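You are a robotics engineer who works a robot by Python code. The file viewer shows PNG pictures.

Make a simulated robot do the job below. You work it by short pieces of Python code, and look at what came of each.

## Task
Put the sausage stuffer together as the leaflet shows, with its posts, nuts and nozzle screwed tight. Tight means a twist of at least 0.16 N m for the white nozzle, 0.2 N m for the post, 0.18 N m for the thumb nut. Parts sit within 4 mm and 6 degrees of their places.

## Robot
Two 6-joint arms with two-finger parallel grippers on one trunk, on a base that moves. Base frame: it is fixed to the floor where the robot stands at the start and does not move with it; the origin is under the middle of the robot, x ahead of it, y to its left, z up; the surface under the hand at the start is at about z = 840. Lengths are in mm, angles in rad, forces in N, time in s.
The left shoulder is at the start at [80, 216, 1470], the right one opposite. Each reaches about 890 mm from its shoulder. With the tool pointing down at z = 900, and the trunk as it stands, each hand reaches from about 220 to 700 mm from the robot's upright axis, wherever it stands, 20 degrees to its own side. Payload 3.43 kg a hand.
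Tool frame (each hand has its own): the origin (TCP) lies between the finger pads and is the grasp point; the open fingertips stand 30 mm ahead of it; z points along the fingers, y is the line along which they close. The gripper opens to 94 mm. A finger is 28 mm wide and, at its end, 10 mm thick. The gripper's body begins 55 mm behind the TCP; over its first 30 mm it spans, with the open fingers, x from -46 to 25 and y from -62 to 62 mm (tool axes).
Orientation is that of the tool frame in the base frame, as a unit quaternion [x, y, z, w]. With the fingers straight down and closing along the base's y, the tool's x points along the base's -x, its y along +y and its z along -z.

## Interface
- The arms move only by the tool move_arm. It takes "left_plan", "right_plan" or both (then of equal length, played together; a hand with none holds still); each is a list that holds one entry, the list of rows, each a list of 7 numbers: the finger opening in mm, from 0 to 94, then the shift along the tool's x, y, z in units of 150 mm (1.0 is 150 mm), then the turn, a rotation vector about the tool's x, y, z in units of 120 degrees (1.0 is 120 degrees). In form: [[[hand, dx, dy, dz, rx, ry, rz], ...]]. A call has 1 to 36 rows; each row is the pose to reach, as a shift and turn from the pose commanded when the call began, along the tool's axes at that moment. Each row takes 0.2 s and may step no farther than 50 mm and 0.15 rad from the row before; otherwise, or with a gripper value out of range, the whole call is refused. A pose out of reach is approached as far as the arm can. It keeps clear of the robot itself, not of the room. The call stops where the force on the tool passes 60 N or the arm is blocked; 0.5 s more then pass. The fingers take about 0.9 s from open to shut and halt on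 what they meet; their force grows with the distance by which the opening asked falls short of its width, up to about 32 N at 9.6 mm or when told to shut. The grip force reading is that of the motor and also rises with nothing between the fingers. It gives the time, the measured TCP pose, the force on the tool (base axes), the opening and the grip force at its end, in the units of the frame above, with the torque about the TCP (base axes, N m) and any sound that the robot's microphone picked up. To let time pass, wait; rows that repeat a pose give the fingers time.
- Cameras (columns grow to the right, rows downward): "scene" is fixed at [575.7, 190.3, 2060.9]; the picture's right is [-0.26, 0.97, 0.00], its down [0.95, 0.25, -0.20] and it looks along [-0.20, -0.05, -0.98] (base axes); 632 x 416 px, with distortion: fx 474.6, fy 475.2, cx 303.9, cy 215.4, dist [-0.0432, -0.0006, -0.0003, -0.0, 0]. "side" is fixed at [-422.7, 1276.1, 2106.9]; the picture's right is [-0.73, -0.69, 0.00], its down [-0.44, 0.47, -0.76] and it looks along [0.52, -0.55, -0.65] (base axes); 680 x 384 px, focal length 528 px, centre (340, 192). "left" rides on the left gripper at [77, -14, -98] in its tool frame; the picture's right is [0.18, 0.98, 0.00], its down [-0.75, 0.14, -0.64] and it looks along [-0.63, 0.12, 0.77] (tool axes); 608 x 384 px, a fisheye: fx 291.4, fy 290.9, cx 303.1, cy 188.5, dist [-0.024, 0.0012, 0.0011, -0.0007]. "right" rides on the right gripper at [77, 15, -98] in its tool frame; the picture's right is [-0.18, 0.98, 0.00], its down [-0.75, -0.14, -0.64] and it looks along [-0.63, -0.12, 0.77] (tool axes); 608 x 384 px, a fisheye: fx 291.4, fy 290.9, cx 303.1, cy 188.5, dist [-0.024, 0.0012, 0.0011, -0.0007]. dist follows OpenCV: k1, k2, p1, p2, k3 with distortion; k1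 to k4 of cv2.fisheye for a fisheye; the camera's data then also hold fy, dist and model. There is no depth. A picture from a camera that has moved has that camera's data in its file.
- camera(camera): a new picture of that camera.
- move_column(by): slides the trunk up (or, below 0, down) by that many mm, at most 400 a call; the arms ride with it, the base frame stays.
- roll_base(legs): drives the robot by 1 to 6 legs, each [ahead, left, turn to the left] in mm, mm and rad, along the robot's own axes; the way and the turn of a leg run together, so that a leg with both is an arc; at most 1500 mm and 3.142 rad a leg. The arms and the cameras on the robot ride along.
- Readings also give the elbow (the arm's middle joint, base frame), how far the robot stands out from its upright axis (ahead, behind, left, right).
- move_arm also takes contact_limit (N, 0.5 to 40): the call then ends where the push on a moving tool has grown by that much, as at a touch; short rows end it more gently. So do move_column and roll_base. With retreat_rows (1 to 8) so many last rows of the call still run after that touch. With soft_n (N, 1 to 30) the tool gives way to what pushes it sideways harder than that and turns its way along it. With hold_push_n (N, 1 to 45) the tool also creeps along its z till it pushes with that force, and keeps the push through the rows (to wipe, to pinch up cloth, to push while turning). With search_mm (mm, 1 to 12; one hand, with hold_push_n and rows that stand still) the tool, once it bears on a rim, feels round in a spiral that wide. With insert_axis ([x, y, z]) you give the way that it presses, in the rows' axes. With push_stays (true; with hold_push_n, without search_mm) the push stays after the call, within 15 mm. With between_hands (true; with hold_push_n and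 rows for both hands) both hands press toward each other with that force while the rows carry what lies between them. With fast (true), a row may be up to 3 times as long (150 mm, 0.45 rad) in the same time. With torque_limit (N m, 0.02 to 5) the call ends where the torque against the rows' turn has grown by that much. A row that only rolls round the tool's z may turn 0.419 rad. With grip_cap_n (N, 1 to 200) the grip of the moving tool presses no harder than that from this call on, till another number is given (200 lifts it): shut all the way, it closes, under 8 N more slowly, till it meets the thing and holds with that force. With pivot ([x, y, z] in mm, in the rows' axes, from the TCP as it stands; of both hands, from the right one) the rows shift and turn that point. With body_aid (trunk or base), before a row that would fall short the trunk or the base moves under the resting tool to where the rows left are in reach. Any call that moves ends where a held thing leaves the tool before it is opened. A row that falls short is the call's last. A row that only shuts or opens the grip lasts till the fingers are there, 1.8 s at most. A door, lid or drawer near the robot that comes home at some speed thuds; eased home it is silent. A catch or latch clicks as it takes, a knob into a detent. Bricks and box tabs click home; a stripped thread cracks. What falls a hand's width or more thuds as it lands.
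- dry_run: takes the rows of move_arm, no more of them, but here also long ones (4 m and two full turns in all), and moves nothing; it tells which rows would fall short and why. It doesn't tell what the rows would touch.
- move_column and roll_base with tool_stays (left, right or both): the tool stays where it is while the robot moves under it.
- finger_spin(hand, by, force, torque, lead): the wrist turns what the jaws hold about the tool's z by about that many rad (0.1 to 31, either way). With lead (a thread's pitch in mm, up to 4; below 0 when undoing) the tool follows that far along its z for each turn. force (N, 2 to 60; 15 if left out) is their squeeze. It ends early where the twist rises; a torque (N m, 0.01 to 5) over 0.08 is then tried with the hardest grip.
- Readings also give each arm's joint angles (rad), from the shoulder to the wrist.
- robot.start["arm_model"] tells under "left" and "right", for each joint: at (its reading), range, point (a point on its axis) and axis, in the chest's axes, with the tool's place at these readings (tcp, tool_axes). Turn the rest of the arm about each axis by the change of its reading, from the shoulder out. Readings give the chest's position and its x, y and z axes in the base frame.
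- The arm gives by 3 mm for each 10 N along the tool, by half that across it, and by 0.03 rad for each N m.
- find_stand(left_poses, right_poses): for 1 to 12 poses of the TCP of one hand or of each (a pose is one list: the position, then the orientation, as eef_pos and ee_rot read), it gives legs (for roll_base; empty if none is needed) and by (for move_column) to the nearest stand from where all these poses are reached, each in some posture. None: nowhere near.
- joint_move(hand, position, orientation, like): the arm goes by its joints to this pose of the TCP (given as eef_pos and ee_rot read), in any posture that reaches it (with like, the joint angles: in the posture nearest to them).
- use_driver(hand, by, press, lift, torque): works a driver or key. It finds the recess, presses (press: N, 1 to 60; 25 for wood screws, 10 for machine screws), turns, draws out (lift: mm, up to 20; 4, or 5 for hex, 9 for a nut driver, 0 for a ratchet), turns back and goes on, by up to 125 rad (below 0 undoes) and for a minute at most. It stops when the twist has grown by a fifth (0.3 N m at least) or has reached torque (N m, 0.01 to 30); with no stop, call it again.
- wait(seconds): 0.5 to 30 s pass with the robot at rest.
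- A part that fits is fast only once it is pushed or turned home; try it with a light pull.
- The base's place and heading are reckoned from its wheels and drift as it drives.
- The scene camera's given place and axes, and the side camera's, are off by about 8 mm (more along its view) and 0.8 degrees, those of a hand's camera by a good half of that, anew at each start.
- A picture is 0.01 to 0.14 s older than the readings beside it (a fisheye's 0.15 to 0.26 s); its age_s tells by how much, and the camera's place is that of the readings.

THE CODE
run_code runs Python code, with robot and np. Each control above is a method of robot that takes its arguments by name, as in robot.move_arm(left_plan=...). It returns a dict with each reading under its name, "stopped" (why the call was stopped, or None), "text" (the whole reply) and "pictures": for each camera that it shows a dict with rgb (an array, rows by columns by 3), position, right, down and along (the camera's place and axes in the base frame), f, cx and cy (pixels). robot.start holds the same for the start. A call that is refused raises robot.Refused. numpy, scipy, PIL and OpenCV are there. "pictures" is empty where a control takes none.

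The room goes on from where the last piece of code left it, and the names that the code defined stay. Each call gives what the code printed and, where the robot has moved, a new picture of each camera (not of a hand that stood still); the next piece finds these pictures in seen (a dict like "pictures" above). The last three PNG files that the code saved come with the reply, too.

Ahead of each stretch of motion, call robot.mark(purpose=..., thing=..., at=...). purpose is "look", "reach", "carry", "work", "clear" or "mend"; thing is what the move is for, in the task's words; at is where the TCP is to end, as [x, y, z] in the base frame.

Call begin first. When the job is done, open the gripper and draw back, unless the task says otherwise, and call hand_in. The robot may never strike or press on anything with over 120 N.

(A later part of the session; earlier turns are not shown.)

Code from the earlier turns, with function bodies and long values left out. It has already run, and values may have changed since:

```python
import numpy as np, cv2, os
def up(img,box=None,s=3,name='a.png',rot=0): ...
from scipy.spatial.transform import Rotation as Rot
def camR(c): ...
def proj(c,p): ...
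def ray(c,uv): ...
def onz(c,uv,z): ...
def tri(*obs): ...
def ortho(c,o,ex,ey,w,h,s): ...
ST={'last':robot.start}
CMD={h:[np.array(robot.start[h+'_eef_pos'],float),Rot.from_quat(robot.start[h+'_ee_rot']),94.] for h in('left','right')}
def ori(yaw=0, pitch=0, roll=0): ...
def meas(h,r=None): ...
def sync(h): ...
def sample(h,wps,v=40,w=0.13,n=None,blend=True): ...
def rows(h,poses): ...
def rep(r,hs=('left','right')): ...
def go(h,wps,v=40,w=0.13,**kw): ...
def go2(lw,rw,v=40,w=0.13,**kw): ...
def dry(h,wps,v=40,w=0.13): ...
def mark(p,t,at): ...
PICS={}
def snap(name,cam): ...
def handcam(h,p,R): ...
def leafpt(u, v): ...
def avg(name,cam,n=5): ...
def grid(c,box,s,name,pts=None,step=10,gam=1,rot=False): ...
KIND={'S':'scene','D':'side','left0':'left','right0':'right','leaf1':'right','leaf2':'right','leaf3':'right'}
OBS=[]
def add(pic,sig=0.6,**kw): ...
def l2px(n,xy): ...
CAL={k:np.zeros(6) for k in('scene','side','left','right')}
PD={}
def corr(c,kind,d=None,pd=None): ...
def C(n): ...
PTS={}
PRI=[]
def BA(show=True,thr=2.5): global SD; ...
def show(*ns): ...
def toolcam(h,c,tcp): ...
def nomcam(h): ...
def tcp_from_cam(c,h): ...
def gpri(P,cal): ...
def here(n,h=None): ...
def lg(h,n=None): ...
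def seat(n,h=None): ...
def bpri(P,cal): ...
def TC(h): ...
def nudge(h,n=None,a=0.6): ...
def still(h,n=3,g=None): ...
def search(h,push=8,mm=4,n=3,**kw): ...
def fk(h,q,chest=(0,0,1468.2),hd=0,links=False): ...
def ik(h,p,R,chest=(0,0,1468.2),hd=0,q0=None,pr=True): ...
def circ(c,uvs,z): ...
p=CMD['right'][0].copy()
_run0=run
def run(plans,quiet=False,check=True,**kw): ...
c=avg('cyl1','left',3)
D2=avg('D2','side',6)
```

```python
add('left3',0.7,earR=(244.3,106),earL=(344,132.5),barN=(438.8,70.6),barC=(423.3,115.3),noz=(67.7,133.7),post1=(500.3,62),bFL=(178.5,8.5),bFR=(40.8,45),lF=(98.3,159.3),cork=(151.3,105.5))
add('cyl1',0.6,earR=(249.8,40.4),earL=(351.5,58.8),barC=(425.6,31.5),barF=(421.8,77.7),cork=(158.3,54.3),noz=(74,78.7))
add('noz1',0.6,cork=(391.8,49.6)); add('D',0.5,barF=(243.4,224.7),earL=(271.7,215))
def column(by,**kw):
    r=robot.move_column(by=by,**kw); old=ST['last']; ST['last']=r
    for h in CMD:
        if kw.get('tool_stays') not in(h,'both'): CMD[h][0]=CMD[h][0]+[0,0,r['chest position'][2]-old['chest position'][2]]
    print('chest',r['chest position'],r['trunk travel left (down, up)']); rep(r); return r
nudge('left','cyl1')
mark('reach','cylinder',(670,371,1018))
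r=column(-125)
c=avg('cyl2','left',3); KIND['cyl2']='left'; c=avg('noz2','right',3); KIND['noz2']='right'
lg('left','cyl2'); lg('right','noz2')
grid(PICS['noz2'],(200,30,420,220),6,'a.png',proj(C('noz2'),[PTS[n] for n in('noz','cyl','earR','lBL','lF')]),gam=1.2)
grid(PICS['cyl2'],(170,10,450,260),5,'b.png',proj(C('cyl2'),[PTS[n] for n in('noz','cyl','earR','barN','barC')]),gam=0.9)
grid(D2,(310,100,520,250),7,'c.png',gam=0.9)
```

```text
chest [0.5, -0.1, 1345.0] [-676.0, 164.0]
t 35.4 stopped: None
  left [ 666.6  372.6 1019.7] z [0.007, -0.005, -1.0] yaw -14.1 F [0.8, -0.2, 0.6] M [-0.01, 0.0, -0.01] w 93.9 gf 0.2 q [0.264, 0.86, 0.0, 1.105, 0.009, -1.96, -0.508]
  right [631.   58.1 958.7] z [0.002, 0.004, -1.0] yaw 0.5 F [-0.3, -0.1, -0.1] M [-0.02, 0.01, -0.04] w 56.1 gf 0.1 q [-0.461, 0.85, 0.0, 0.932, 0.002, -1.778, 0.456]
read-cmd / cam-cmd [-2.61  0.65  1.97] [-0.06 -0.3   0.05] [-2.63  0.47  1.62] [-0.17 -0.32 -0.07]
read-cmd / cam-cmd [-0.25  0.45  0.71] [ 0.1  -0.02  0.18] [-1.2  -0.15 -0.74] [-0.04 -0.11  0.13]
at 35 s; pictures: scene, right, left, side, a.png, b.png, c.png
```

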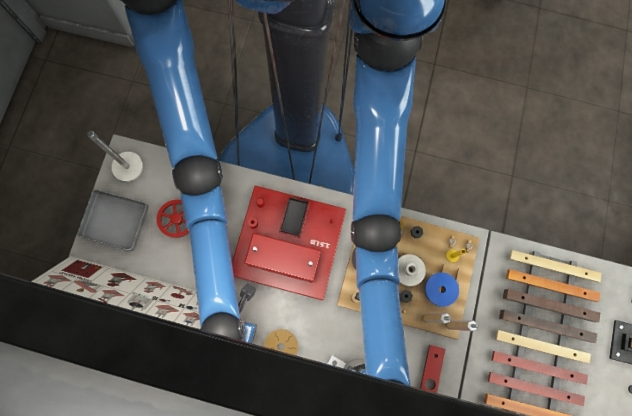

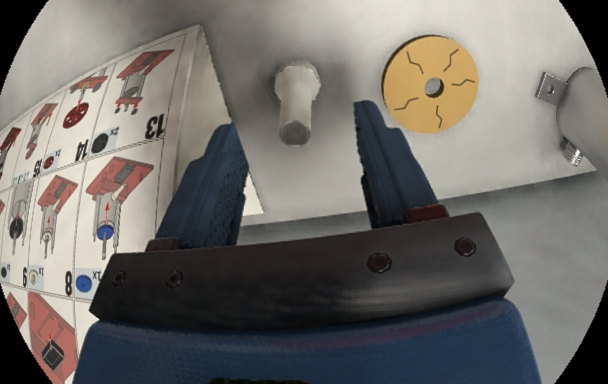

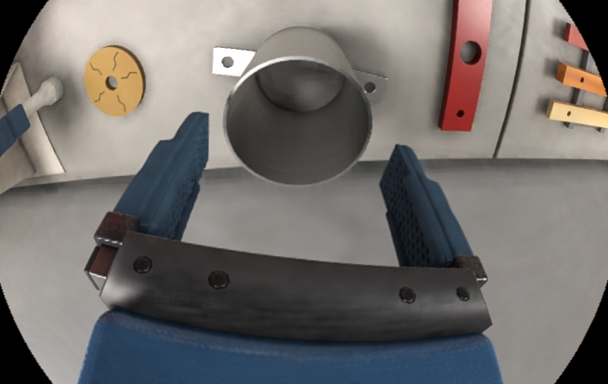

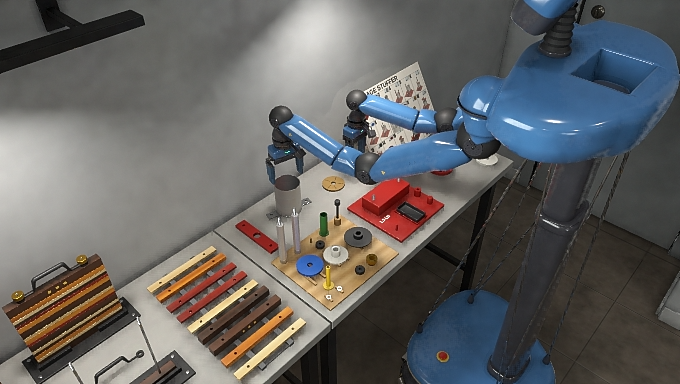

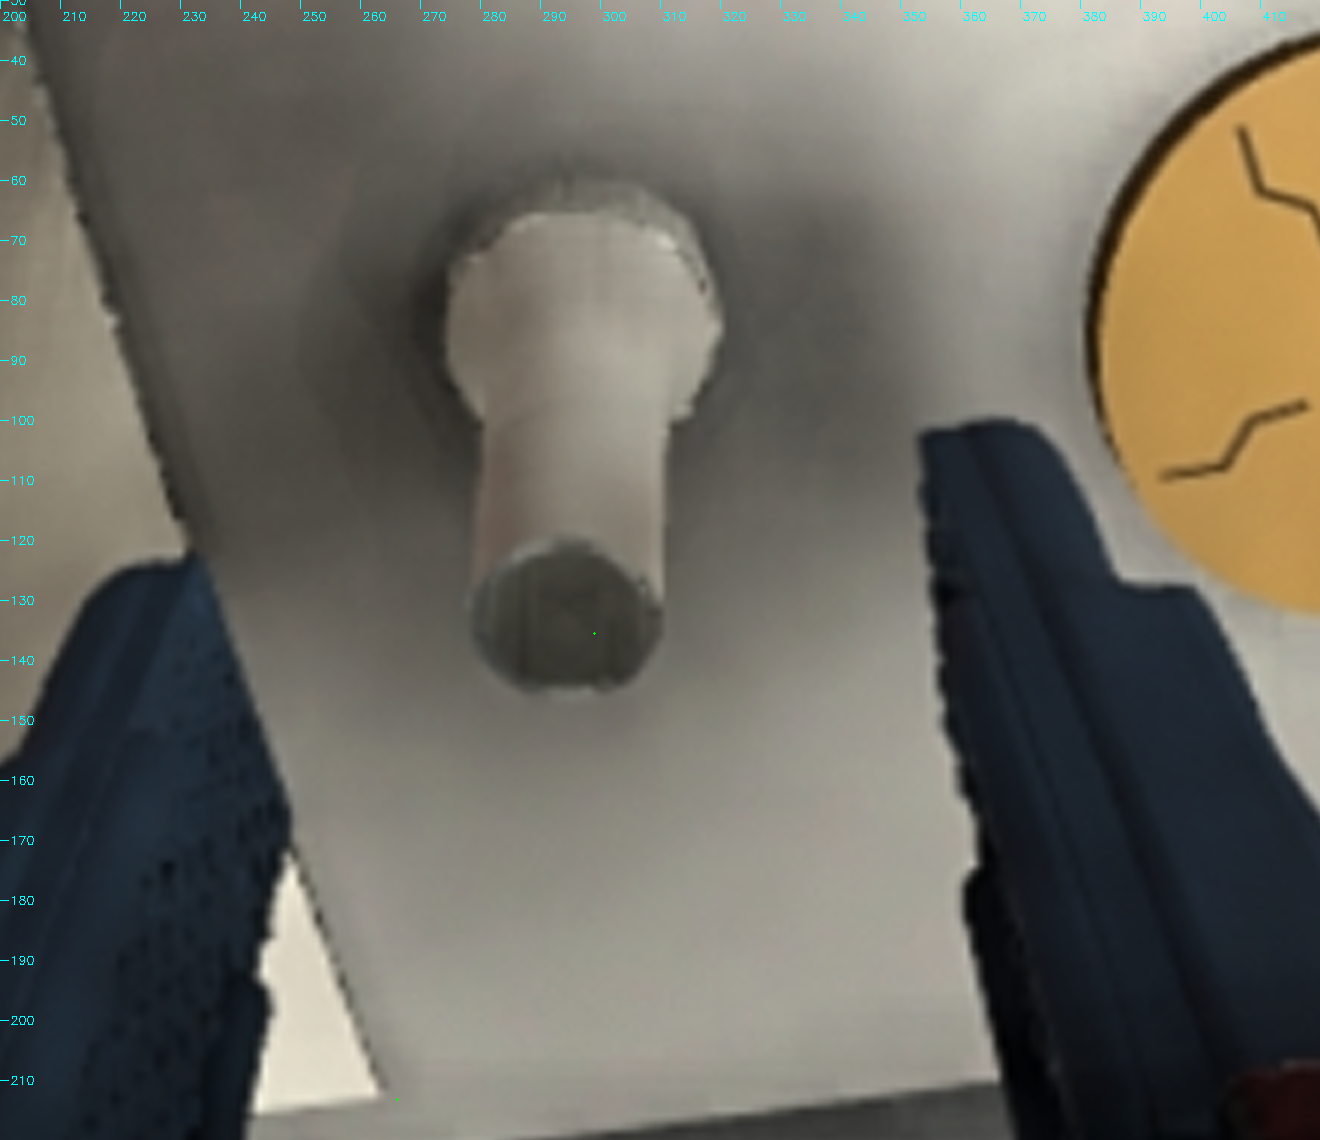

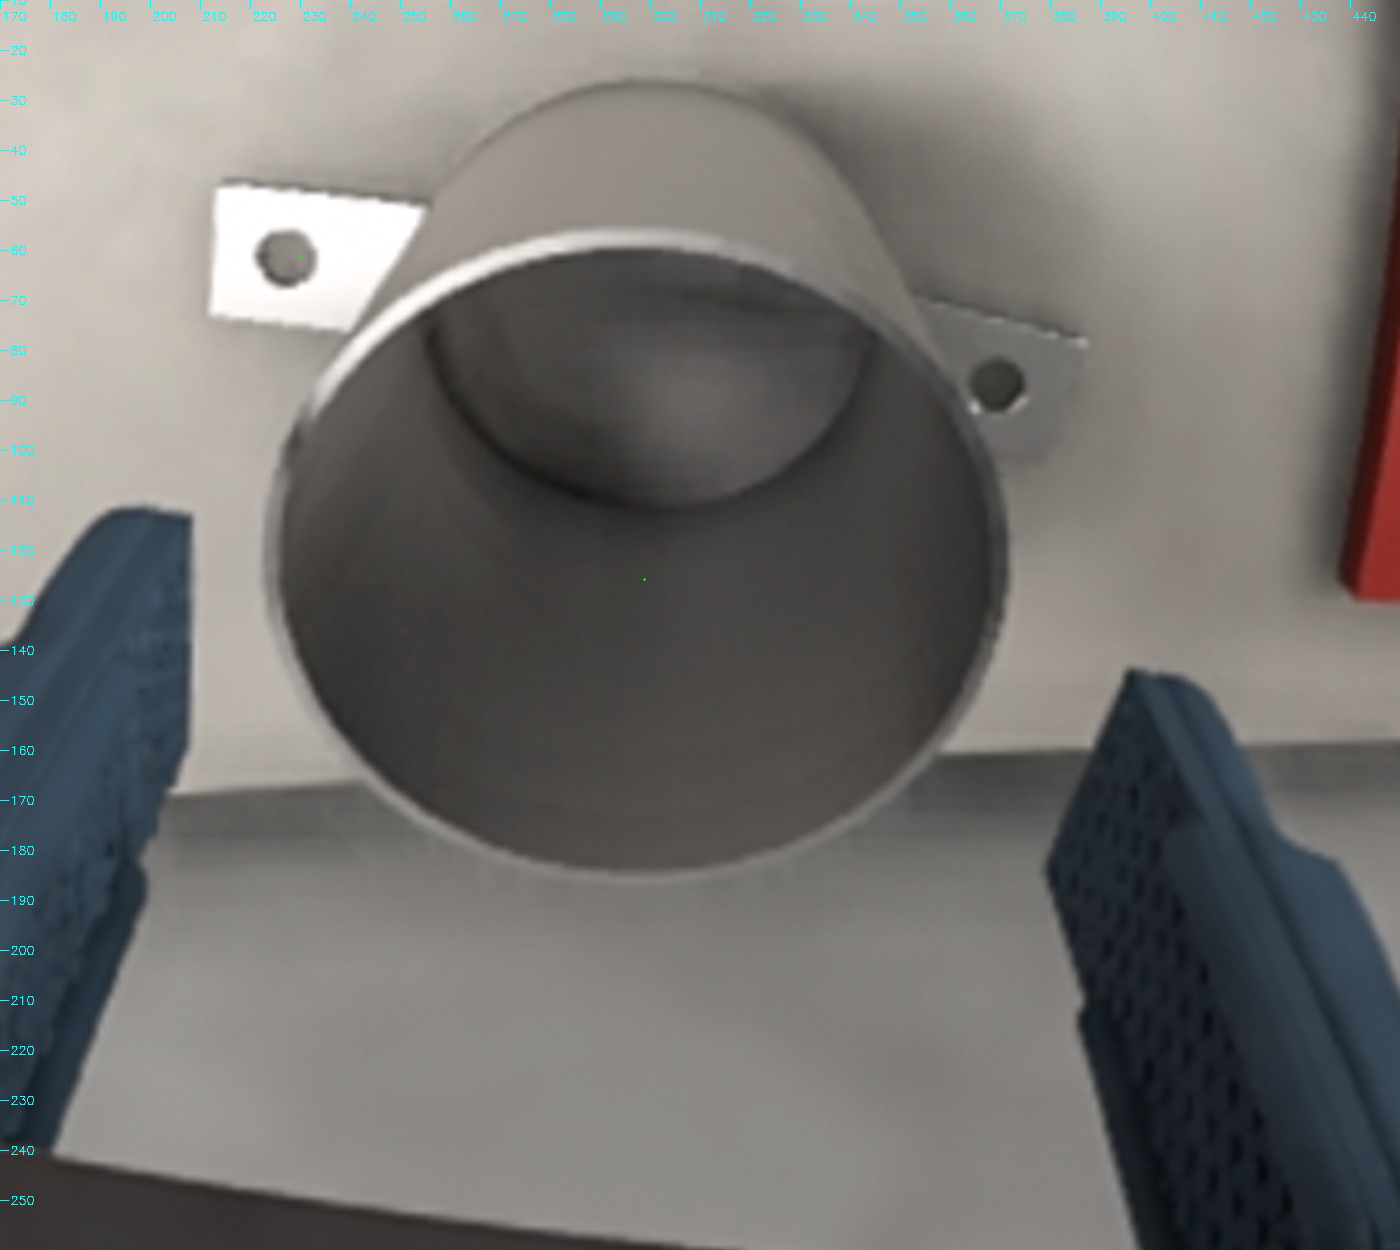

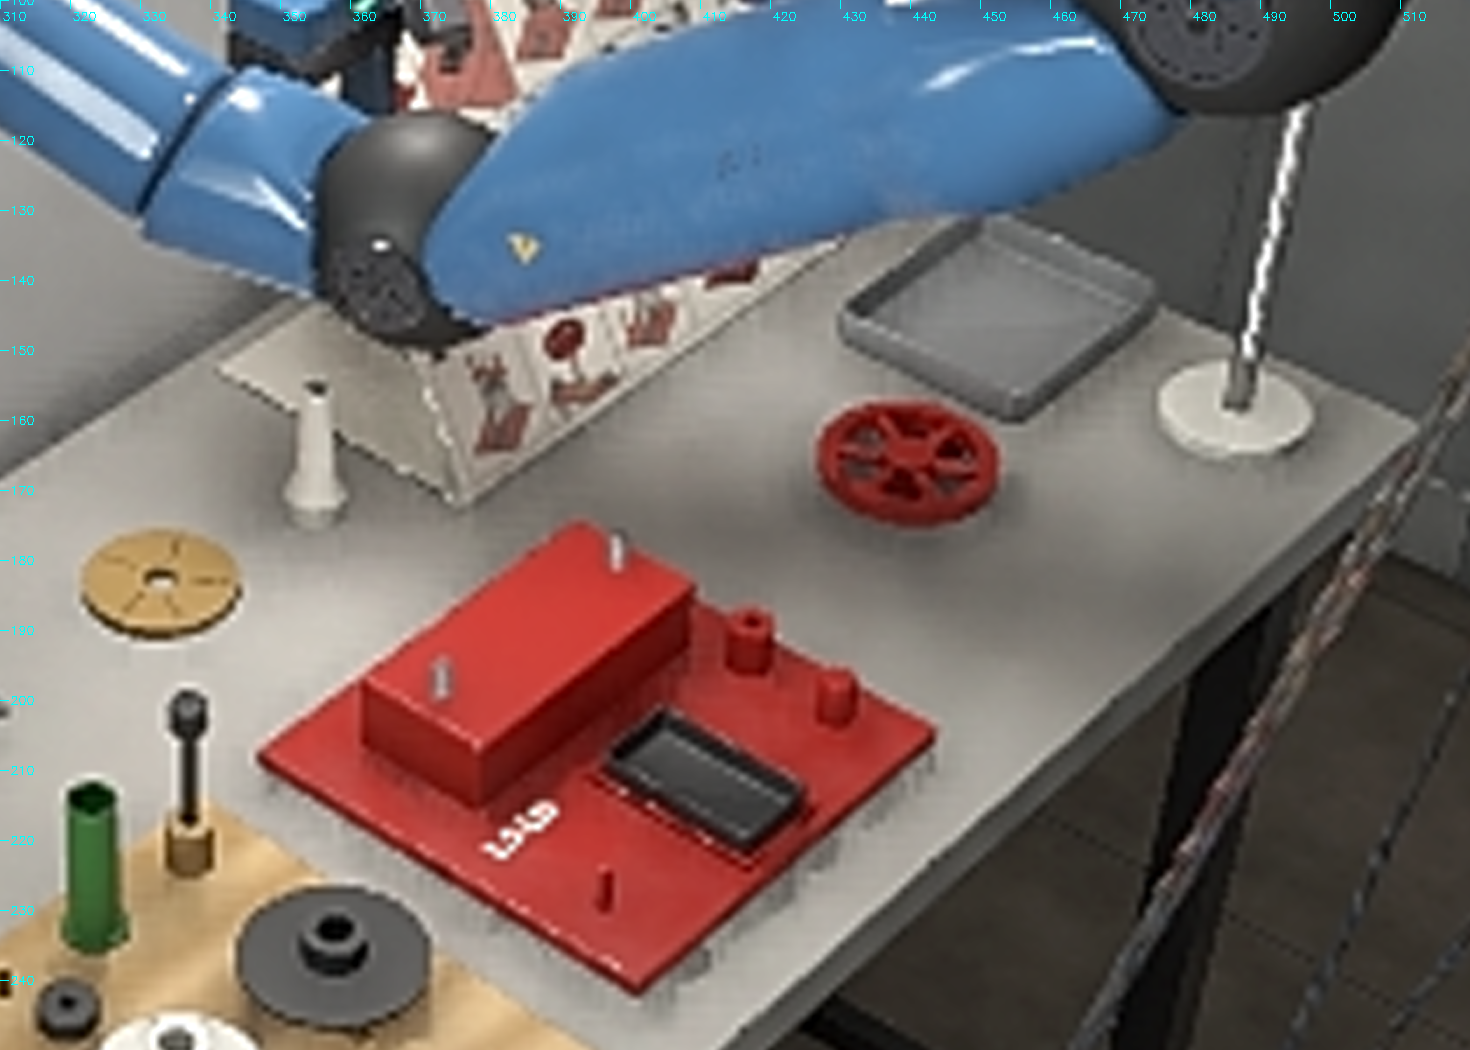

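```python
STAND={}   # picture -> stand id ; SO[id]=(dx,dy,dyaw) correction of odometry about the assembly
SO={}; CUR=[0]; PIV=np.array([438,113,0.])
def sfix(p,R,s):
    Q=Rot.from_euler('z',s[2]); return PIV+Q.apply(p-PIV)+[s[0],s[1],0],(Q*R if R is not None else None)
def corr2(n,cal,pd,so):
    c=corr(PICS[n],KIND[n],cal,pd)
    if so is not None:
        Q=Rot.from_euler('z',so[2]); c=dict(c,position=sfix(c['position'],None,so)[0],**{k:Q.apply(c[k]) for k in('right','down','along')})
    return c
def C(n): return corr2(n,None,PD.get(n),SO.get(STAND.get(n)))
def here(n,h=None):
    h=h or KIND[n]; p,R=tcp_from_cam(PICS[n],h); d=PD.get(n)
    if d is not None:
        cp=PICS[n]['position']; Q=Rot.from_rotvec(d[3:]); p=cp+d[:3]+Q.apply(p-cp); R=Q*R
    if STAND.get(n) in SO: p,R=sfix(p,R,SO[STAND[n]])
    return p,R
def BA(show=False,thr=2.8,iters=6):
    global SD
    from collections import Counter
    cn=Counter(o[1] for o in OBS); names=sorted(n for n in cn if cn[n]>=2); ni={n:i for i,n in enumerate(names)}
    ob=[o for o in OBS if o[1] in ni]; kinds=list(CAL); pics=sorted({o[0] for o in ob}); hp=[p for p in pics if KIND[p] in('left','right')]; sts=sorted(SO)
    for n in names:
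        if n not in PTS: PTS[n]=tri(*[(C(o[0]),o[2]) for o in ob if o[1]==n])[0]
    x=np.concatenate([CAL[k] for k in kinds]+[PD.get(p,np.zeros(6)) for p in hp]+[SO[s] for s in sts]+[PTS[n] for n in names]); o2=24+6*len(hp); off=o2+3*len(sts); N=len(x)
    sig=np.concatenate([[8,8,12,.014,.014,.014] if k in('scene','side') else [3,3,3,.007,.007,.007] for k in kinds]+[[.1,.1,.1,.0005,.0005,.0005] if p in('TL','TR') else [.9,.9,.9,.0022,.0022,.0022] for p in hp]+[[20,20,.03] for s in sts])
    eps=np.r_[np.tile([1e-2]*3+[1e-5]*3,o2//6),np.tile([1e-2,1e-2,1e-5],len(sts))]
    for it in range(iters):
        H=np.zeros((N,N)); g=np.zeros(N); cost=0; bad=[]
        for p in pics:
            oo=[o for o in ob if o[0]==p]; ix=np.array([ni[o[1]] for o in oo]); uv=np.array([o[2] for o in oo]); sg=np.array([o[3] for o in oo])[:,None]
            k=kinds.index(KIND[p]); idx=list(range(6*k,6*k+6))
            if p in hp: j=24+6*hp.index(p); idx+=list(range(j,j+6))
            if STAND.get(p) in SO: j=o2+3*sts.index(STAND[p]); idx+=list(range(j,j+3))
            def cam(v): return corr2(p,v[:6],v[6:12] if p in hp else None,v[12:15] if len(v)>12 else None)
            X=x[off:].reshape(-1,3)[ix]; v=x[idx]; c=cam(v); f0=(proj(c,X)-uv)/sg
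            w=(1+(f0**2).sum(1,keepdims=True)/4)**-0.35
            J=np.zeros((len(oo),2,N))
            for a,j in enumerate(idx):
                vv=v.copy(); vv[a]+=eps[j]; J[:,:,j]=((proj(cam(vv),X)-uv)/sg-f0)/eps[j]
            for a in range(3):
                XX=X.copy(); XX[:,a]+=1e-2; J[np.arange(len(oo)),:,off+3*ix+a]=((proj(c,XX)-uv)/sg-f0)/1e-2
            J=(J*w[:,:,None]).reshape(-1,N); f=(f0*w).ravel(); H+=J.T@J; g+=J.T@f; cost+=f@f
            bad+=[(p,o[1],(e*o[3]).round(1).tolist()) for o,e in zip(oo,f0) if np.abs(e).max()>thr]
        H[np.arange(off),np.arange(off)]+=1/sig**2; g[:off]+=x[:off]/sig**2
        def pf(x):
            X=x[off:].reshape(-1,3); Pd={n:X[i] for i,n in enumerate(names)}; return np.concatenate([np.atleast_1d(q(Pd,None)) for q in PRI])
        f=pf(x)
        if it==0:
            Jp=np.zeros((len(f),N))
            for j in range(off,N):
                if names[(j-off)//3].startswith('lf'): continue
                xx=x.copy(); xx[j]+=1e-2; Jp[:,j]=(pf(xx)-f)/1e-2
        H+=Jp.T@Jp; g+=Jp.T@f; H[np.arange(off,N),np.arange(off,N)]+=1e-5
        dx=-np.linalg.solve(H,g); x=x+dx
        if np.abs(dx).max()<0.03: break
    cov=np.sqrt(np.diag(np.linalg.inv(H)))
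    for k,kk in enumerate(kinds):
        CAL[kk]=x[6*k:6*k+6]
        if show: print(kk,CAL[kk][:3],np.degrees(CAL[kk][3:]),'+-',cov[6*k:6*k+3],np.degrees(cov[6*k+3:6*k+6]))
    for i,p in enumerate(hp): PD[p]=x[24+6*i:30+6*i]
    for i,s in enumerate(sts): SO[s]=x[o2+3*i:o2+3*i+3]; print('stand',s,SO[s][:2],'%.2f deg'%np.degrees(SO[s][2]))
    SD={}
    for i,n in enumerate(names): PTS[n]=x[off+3*i:off+3*i+3]; SD[n]=cov[off+3*i:off+3*i+3]
    print('cost %.0f n %d'%(cost,2*len(ob)),[b for b in bad if not b[1].startswith('lf')])
add('cyl2',0.6,earR=(227.4,61.5),earL=(369.3,86.9),barC=(471.5,52),barF=(460.3,113.7),cork=(112,82.5),lF=(64,174))
add('noz2',0.7,noz=(294.4,133.3),lF=(263.7,212.7),cork=(434.3,87.5),earR=(550.5,88.7))
add('D',0.5,cork=(333,182.6),green=(323.1,213.7),prick=(336.9,200.3),studL=(373.3,194.3),pNL=(378.3,206.4),pFL=(361.7,197.4),pNR=(409.3,183.6),bNR=(443.7,204.3),bFL=(346.7,207.6),pegG=(429.7,197),wheel=(439.8,164.3))
def tpri(P,cal): return np.array([(P['earL'][2]-P['earR'][2])/.3,(P['barN'][2]-P['barF'][2])/.3,(P['barN'][2]-P['barC'][2])/.3,(P['pNR'][2]-P['pNL'][2])/.3]+list((P['barN']+P['barF']-2*P['barC'])[:2]/.4)+[(P['wa1'][2]-P['wa2'][2])/.3,(P['nutA'][2]-P['nutB'][2])/.3])
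PRI[:]=[gpri,bpri,tpri]
import time; t=time.time(); BA(True); print(time.time()-t); show(*[n for n in PTS if not n.startswith(('lf','g_','t','w','l'))])
lg('left','cyl2'); lg('right','noz2')
rim2=[(222.7,121),(229,96),(246,73),(270,59.5),(296,55.3),(325,60),(350,74),(366,97),(371.6,122),(365,150),(345,174),(320,184),(296,186.7),(268,182),(245,169),(228,146)]
rim1=[(253.8,69),(258,50),(275,33.5),(299,28),(322,34),(338,49),(345.5,72),(339,94),(322,107.5),(300,112),(277,106.5),(260,92)]
rim3=[(247.3,179),(257,161),(274,152),(290,150.5),(310,154.5),(326,166),(333,180),(326,196),(310,205),(291,208),(270,204.5),(254,194)]
for z in(954,958,962): print(z,circ(C('cyl2'),rim2,z)[:2],circ(C('cyl1'),rim1,z)[:2],circ(C('left3'),rim3,z)[:2])
print(circ(C('cyl2'),[(225.7,121),(296,59.7),(368,122),(296,184),(249,75),(348,76),(247,166)],958))
print('nut',[onz(C('noz2'),uv,854) for uv in[(274,75),(287,65),(304,64.7),(316,72),(320.5,84),(315,98),(274.5,90)]])
```

```text
scene [ 5.3  -2.51 -2.2 ] [0.58 0.41 0.11] +- [4.22 4.61 1.73] [0.22 0.2  0.08]
side [0.94 1.47 5.97] [0.18 0.26 0.37] +- [4.12 4.48 3.73] [0.14 0.13 0.12]
left [ 1.17 -1.43 -0.31] [0.16 0.09 0.11] +- [0.3  0.55 0.93] [0.14 0.1  0.07]
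right [2.3  3.53 5.52] [-0.28  0.18 -0.17] +- [0.31 0.52 0.89] [0.14 0.1  0.07]
cost 117 n 712 []
0.45184803009033203
bFL [510.8 236.6 854.6] [0.8 0.6 1.1]
bFR [511.4 -10.7 854.6] [0.9 0.8 1.1]
bNL [268.8 236.9 854.6] [0.7 0.6 1.1]
barC [642.8 541.4 851.4] [1.  0.8 1.4]
barN [572.6 541.5 851.4] [1.1 0.8 1.4]
blue [410.9 520.7 862.5] [1.  0.8 1.7]
bush [281.9 373.6 871.2] [0.8 0.8 2.1]
cyl [670.4 369.4 957.9] [1.6 1.7 1.8]
earR [652.4 302.  844.7] [0.9 0.6 1.3]
noz [632.   56.6 924.1] [0.9 0.6 1.3]
nutA [449.7 435.2 865.7] [1.  0.6 1.4]
nutB [283.4 429.  865.7] [0.9 0.8 1.4]
pFL [475.3 199.8 900.4] [0.8 0.6 1.1]
pFR [474.8  26.5 900.4] [1.1 1.1 1.2]
pNL [399.8 199.2 900.4] [0.7 0.6 1.1]
pegY [313.1 208.5 878.5] [0.7 0.6 1.2]
post1 [ 490.4  499.8 1012.5] [0.9 1.  1.5]
post2 [ 491.1  559.9 1012.5] [1.2 1.1 1.6]
sock [369.9  14.2 883.7] [0.8 0.9 1.7]
studL [438.2 183.  920.4] [0.7 0.6 1.1]
studR [438.2  42.3 920.5] [0.8 0.6 1.1]
yel [318.3 533.5 931.9] [0.8 1.  1.8]
bNR [269.2 -11.5 854.6] [0.7 0.8 1.1]
frL [275.6 141.7 859.6] [0.7 0.6 2.1]
frR [275.2  82.5 859.5] [0.7 0.8 2.1]
pegG [312.8  17.  880.5] [0.8 0.9 1.5]
green [487.1 379.4 931.4] [1.  0.7 1.3]
prick [486.2 314.2 949.8] [1.  0.8 1.3]
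barF [713.1 541.3 851.4] [1.2 1.  1.4]
cork [647.9 163.6 847. ] [0.9 0.7 1.4]
earL [688.5 437.3 844.6] [1.1 0.8 1.3]
pNR [399.4  26.6 900.4] [0.8 0.8 1.2]
read-cmd / cam-cmd [-2.61  0.65  1.97] [-0.06 -0.3   0.05] [-1.63  0.4   0.43] [-0.13 -0.35 -0.09]
read-cmd / cam-cmd [-0.25  0.45  0.71] [ 0.1  -0.02  0.18] [ 0.12  0.46 -0.26] [-0.04 -0.19  0.12]
954 (array([674.1, 369.2]), np.float64(95.0)) (array([672.8, 369. ]), np.float64(92.6)) (array([677.9, 369.2]), np.float64(92.1))
958 (array([671.9, 369.5]), np.float64(92.6)) (array([671.6, 369.2]), np.float64(91.3)) (array([673.5, 369.4]), np.float64(90.4))
962 (array([669.8, 369.7]), np.float64(90.3)) (array([670.4, 369.3]), np.float64(90.0)) (array([669.1, 369.6]), np.float64(88.6))
(array([671.4, 369.4]), np.float64(87.9), array([ 0.1, -0.6, -0.4, -0.1, -0. ,  0.8,  0.1]))
nut [array([620.29,  42.28, 854.  ]), array([614.65,  52.77, 854.  ]), array([616.58,  64.41, 854.  ]), array([623.42,  71.76, 854.  ]), array([633.09,  73.5 , 854.  ]), array([643.45,  67.89, 854.  ]), array([631.81,  40.12, 854.  ])]
at 35 s; pictures: none, as the robot has not moved
```

```python
nudge('right','noz2',0.8); nudge('left','cyl2',0.8)
mark('reach','white nozzle',(632,56.8,874))
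r=go('right',[((632,56.8,895),ori(5),46,22),((632,56.8,874.5),None,44,8),(None,None,24),(None,None,24),(None,None,24)])
c=avg('noz3','right',3); KIND['noz3']='right'; lg('right','noz3')
mark('reach','cylinder',(670.5,369.6,952))
r=go('left',[((670.5,369.6,997),ori(-14.9),94,10)])
c=avg('cyl3','left',3); KIND['cyl3']='left'; lg('left','cyl3')
def ring(p,d,n=60,R=None):
    a=np.linspace(0,2*np.pi,n,endpoint=False); q=np.c_[np.cos(a),np.sin(a),0*a]*d/2
    return np.array(p,float)+(q if R is None else R.apply(q))
grid(PICS['noz3'],(200,60,420,260),6,'a.png',proj(TC('right'),np.r_[ring((0,0,-49.6),15),ring((0,0,20),34)]),gam=0.8)
grid(PICS['cyl3'],(170,10,450,260),5,'b.png',proj(TC('left'),np.r_[ring((0,0,36),90),[(0,70,152.4),(0,-70,152.4)]]),gam=0.9)
```

```text
t 37.9 stopped: None
  right [631.3  57.  873.3] z [0.002, -0.002, -1.0] yaw 4.8 F [0.1, 0.2, 0.7] M [-0.03, 0.02, 0.02] w 32.2 gf 25.1 q [-0.457, 0.873, 0.0, 0.621, 0.0, -1.494, 0.374]
  > left_mean force: [-0.08, 0.34, 0.01]
  > right_mean force: [-0.08, 0.05, 0.86]
  > right joints allow a turn about the tool's z of: [2.618, -3.316]
read-cmd / cam-cmd [-0.7  0.2 -1.2] [-0.11 -0.12 -0.19] [ 0.19 -1.   -1.49] [ 0.02 -0.08 -0.14]
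t 38.8 stopped: None
  left [669.7 369.4 998.1] z [-0.009, 0.005, -1.0] yaw -14.7 F [0.6, -0.3, -0.3] M [-0.01, -0.02, 0.01] w 93.9 gf 0.0 q [0.251, 0.853, 0.0, 1.049, -0.007, -1.908, -0.511]
  > left joints allow a turn about the tool's z of: [2.443, -3.491]
read-cmd / cam-cmd [-0.8 -0.2  1.1] [0.3  0.54 0.2 ] [-0.35 -0.77 -1.23] [0.24 0.3  0.23]
at 39 s; pictures: scene, right, left, side, a.png, b.png
```

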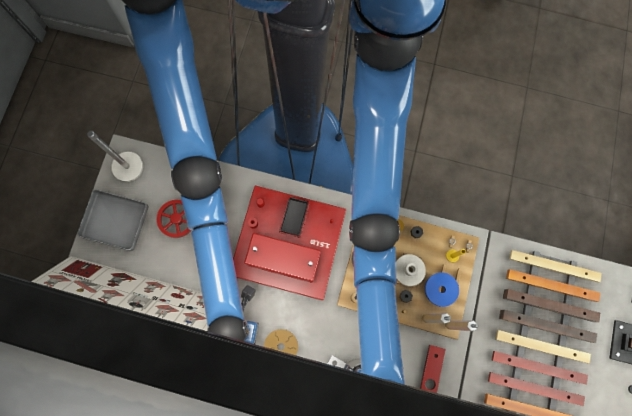

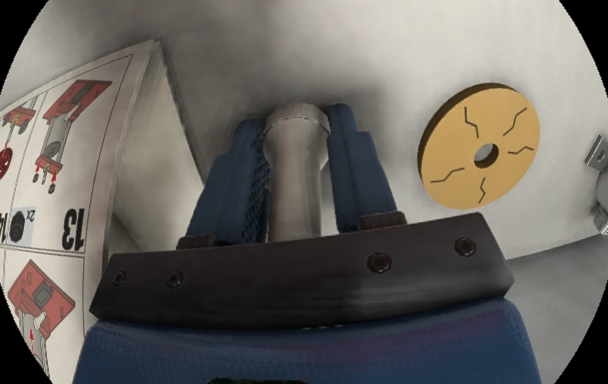

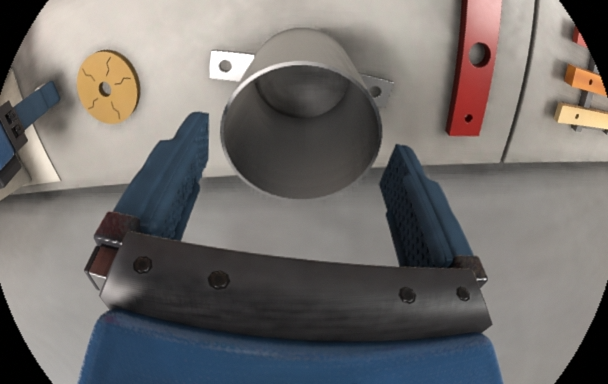

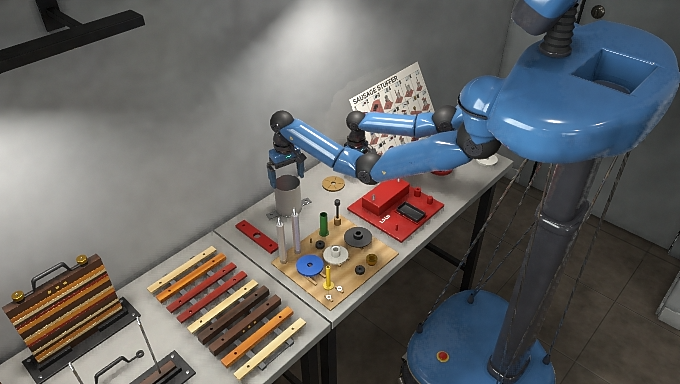

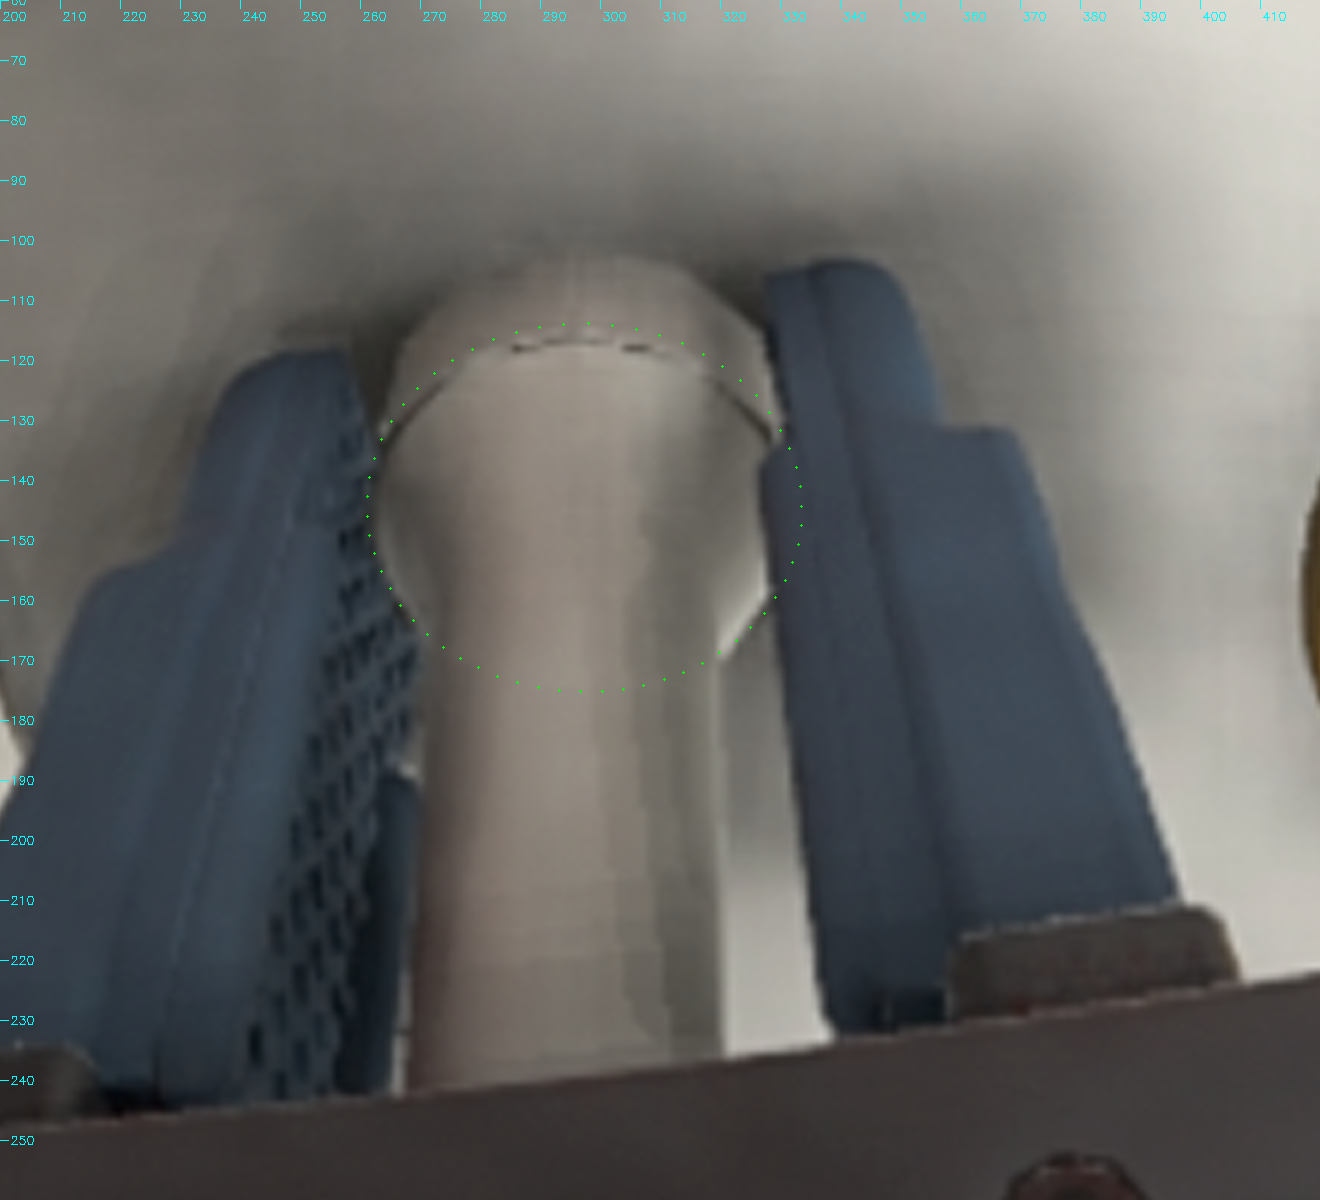

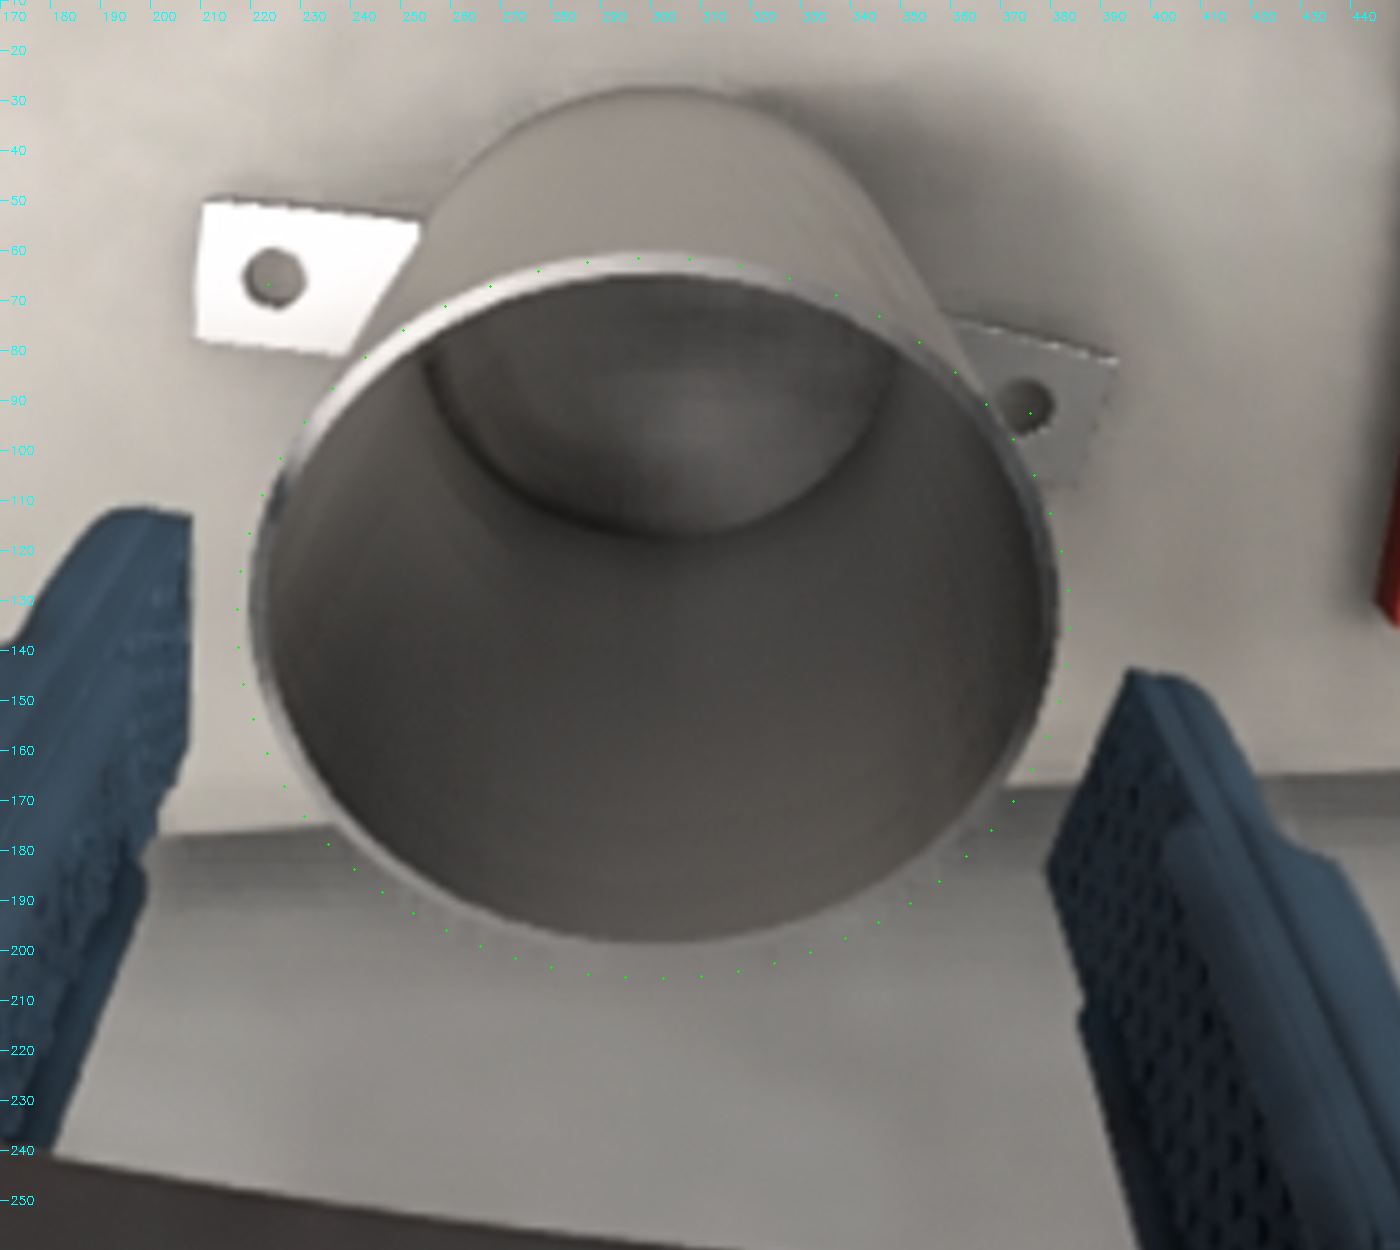

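```python
add('cyl3',0.6,earR=(225,65.7),earL=(375.3,91.4),barC=(479.5,54.7),barF=(469,118.3),cork=(105.3,88.3))
BA(); lg('left','cyl3')
nudge('left','cyl3',0.5)
r=go('left',[((670.5,369.6,948),ori(-14.9),94,5)],contact_limit=6)
if not r['stopped']:
    r=go('left',[(None,None,76)]*3)
    c=avg('cyl4','left',3); KIND['cyl4']='left'; lg('left','cyl4')
    grid(PICS['cyl4'],(150,10,460,280),4.6,'b.png',proj(TC('left'),np.r_[ring((0,0,-10),90),[(0,70,103.4),(0,-70,103.4)]]),gam=0.9)
```

```text
cost 126 n 722 [('cyl3', 'cork', [-1.7, 0.9])]
read-cmd / cam-cmd [-0.8 -0.2  1.1] [0.3  0.54 0.2 ] [ 0.37 -0.76  1.67] [0.23 0.19 0.25]
t 41.3 stopped: None
  left [669.3 371.  948.3] z [0.0, 0.0, -1.0] yaw -14.9 F [0.1, 0.4, 0.9] M [0.01, 0.01, 0.0] w 93.9 gf 0.0 q [0.258, 0.824, 0.0, 0.949, 0.0, -1.775, -0.518]
  > left joints allow a turn about the tool's z of: [2.443, -3.491]
t 42.5 stopped: None
  left [669.4 371.  948.6] z [-0.002, 0.0, -1.0] yaw -14.9 F [-0.7, -0.5, 0.4] M [0.02, -0.03, -0.03] w 91.4 gf 32.2 q [0.257, 0.826, 0.0, 0.949, 0.0, -1.775, -0.518]
  > left_mean force: [-0.23, 0.05, -0.19]
  > right_mean force: [-0.11, 0.07, 0.24]
  > left joints allow a turn about the tool's z of: [2.443, -3.491]
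read-cmd / cam-cmd [-1.1  1.4  0.6] [ 0.01  0.11 -0.05] [-0.8   3.02  0.32] [ 0.12 -0.1  -0.07]
at 43 s; pictures: scene, left, side, b.png
```

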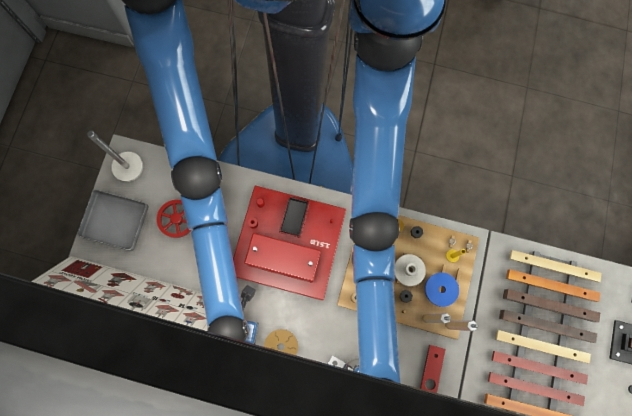

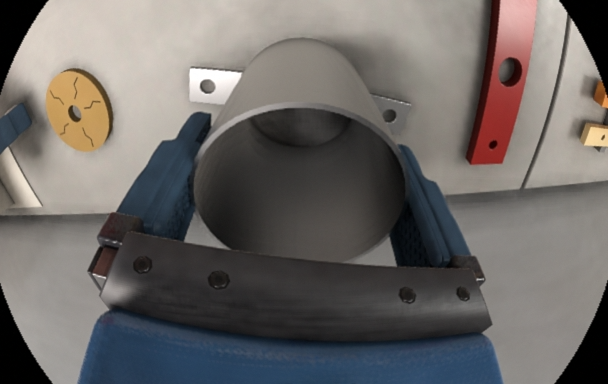

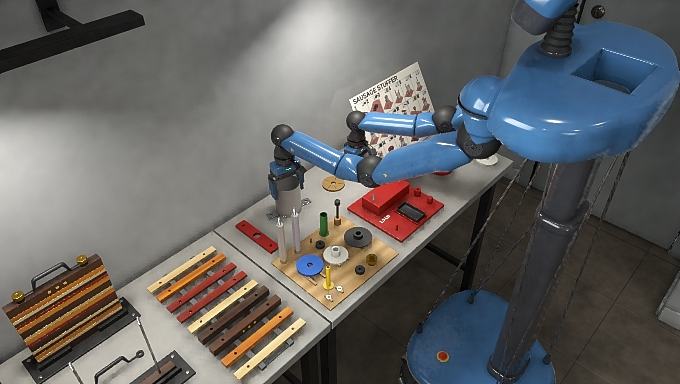

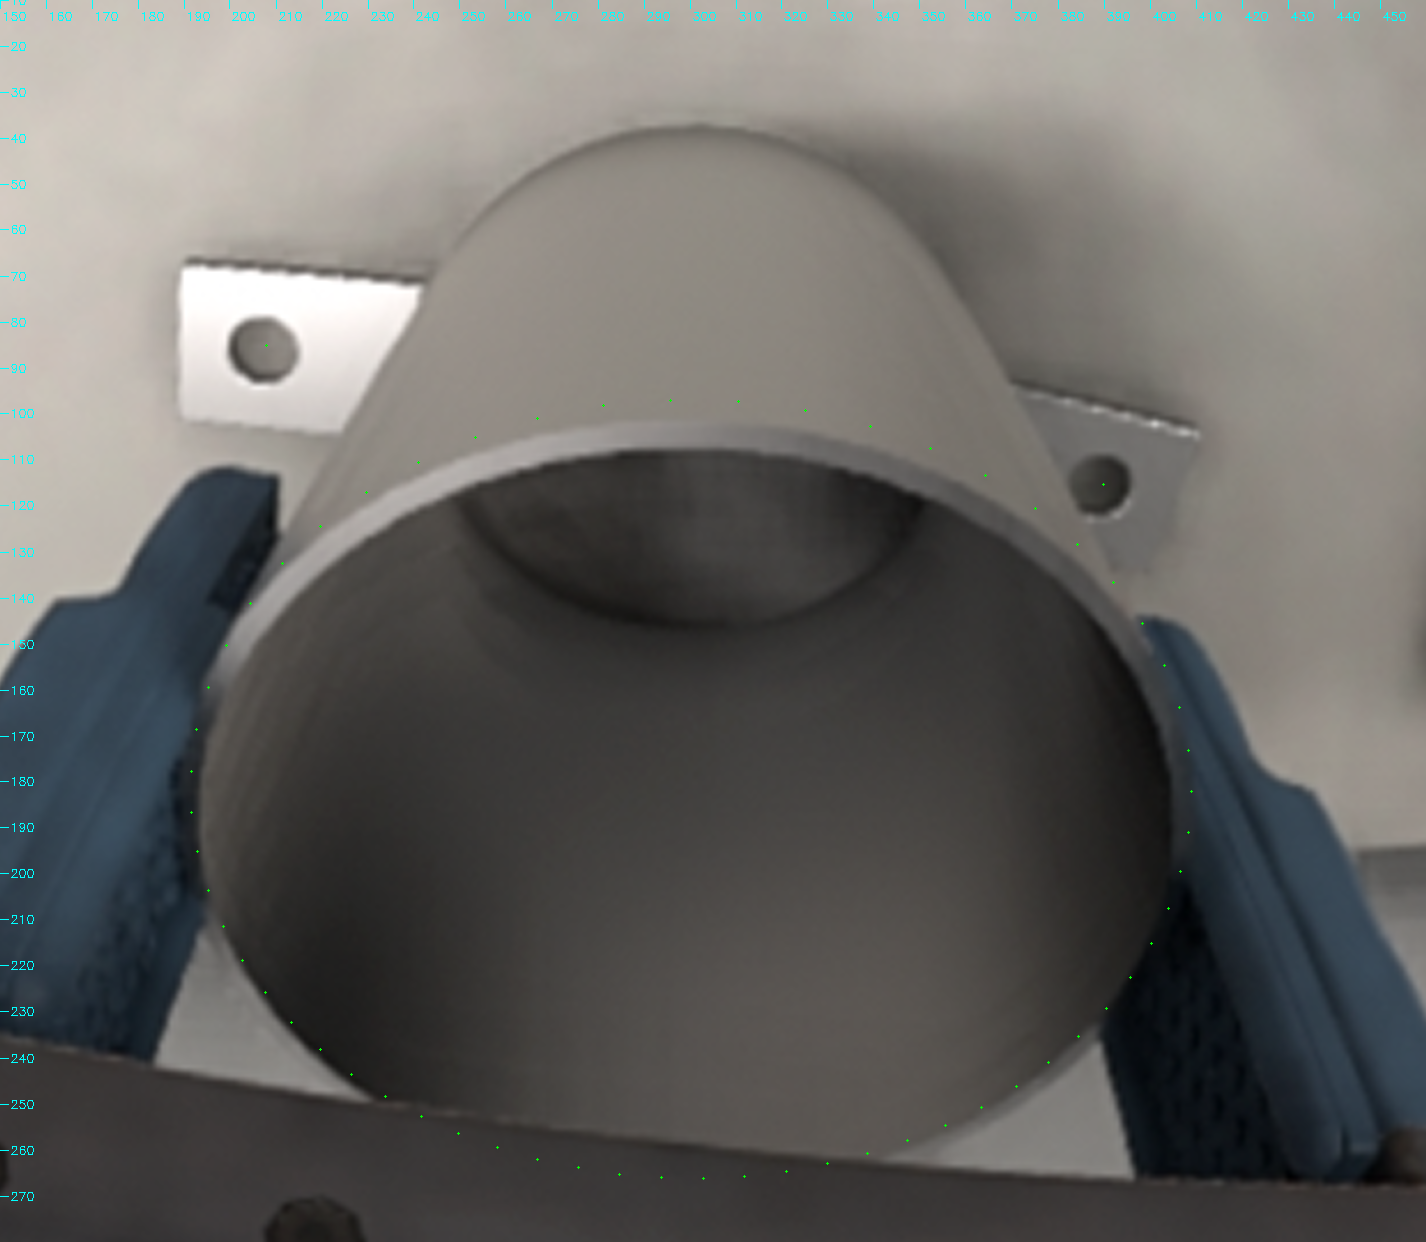

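```python
mark('carry','cylinder',(670,370,1110))
r=column(162)
c=avg('cyl5','left',2); KIND['cyl5']='left'
nudge('left',None,0.5); nudge('right',None,0.5)
ch=np.array(r['chest position'])
for p,R in[((400,-194,975),ori(0,60)),((370,-194,960),ori(0,80))]: ik('right',np.array(p,float),R,ch)
q=None
for p,R in[((620,260,1085),ori(-75)),((540,160,1058),ori(-150)),((470,120,1044),ori(-180)),((438,113,1040),ori(-180))]: q,_=ik('left',np.array(p,float),R,ch,q0=q)
B=np.array([-120,254,ch[2]])
q=None
for p,R in[((250,60,960),ori(0,80)),((300,113,918),ori(0,90)),((360,113,918),ori(0,90))]: q,_=ik('right',np.array(p,float),R,B,q0=q)
grid(PICS['cyl5'],(150,10,460,280),4.6,'b.png',proj(TC('left'),np.r_[ring((0,0,-10),92),[(0,70,103.4),(0,-70,103.4)]]),gam=0.9)
```

```text
chest [1.6, 0.9, 1503.1] [-835.0, 5.0]
t 45.1 stopped: the held thing left the tool; the commanded pose is now the measured one
  left [ 670.4  371.3 1110.1] z [-0.002, 0.0, -1.0] yaw -14.9 F [0.8, 0.5, -0.2] M [0.01, 0.03, -0.01] w 75.9 gf 0.0 q [0.257, 0.826, 0.0, 0.96, -0.002, -1.785, -0.518]
  right [ 635.    57.6 1033.3] z [0.002, -0.002, -1.0] yaw 4.8 F [0.0, 1.0, -0.9] M [-0.06, 0.04, -0.01] w 32.2 gf 25.5 q [-0.457, 0.878, 0.0, 0.618, 0.0, -1.496, 0.372]
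  > heard: thud
  > stopped: the held thing left the tool; the commanded pose is now the measured one
right [ 400. -194.  975.] q [-0.15 -0.56  1.93 -0.38 -0.35  0.43] err 0.0 elbow [ -78. -238. 1177.]
right [ 370. -194.  960.] q [-0.24 -0.59  1.66 -2.51 -0.4   2.59] err 0.0 elbow [ -85. -255. 1181.]
left [ 620.  260. 1085.] q [ 0.08  0.58  1.33  0.   -1.91 -1.39] err 0.0 elbow [ 309.  235. 1220.]
left [ 540.  160. 1058.] q [-0.12  0.34  1.63  0.   -1.97 -2.5 ] err 0.0 elbow [ 235.  197. 1174.]
left [ 470.  120. 1044.] q [-0.24  0.16  1.83  0.   -2.   -2.9 ] err 0.0 elbow [ 174.  193. 1152.]
left [ 438.  113. 1040.] q [-0.28  0.08  1.92  0.   -2.   -2.86] err 0.0 elbow [ 146.  198. 1145.]
right [250.  60. 960.] q [-0.24 -0.59  1.65 -2.49 -0.4   2.57] err 0.0 elbow [-205.   -2. 1181.]
right [300. 113. 918.] q [-0.5  -0.29  1.19 -2.42 -0.82  2.6 ] err 0.0 elbow [-101.    4. 1146.]
right [360. 113. 918.] q [-0.37 -0.16  1.08 -2.58 -0.73  2.7 ] err 0.0 elbow [ -60.   31. 1140.]
at 45 s; pictures: scene, right, left, side, b.png
```

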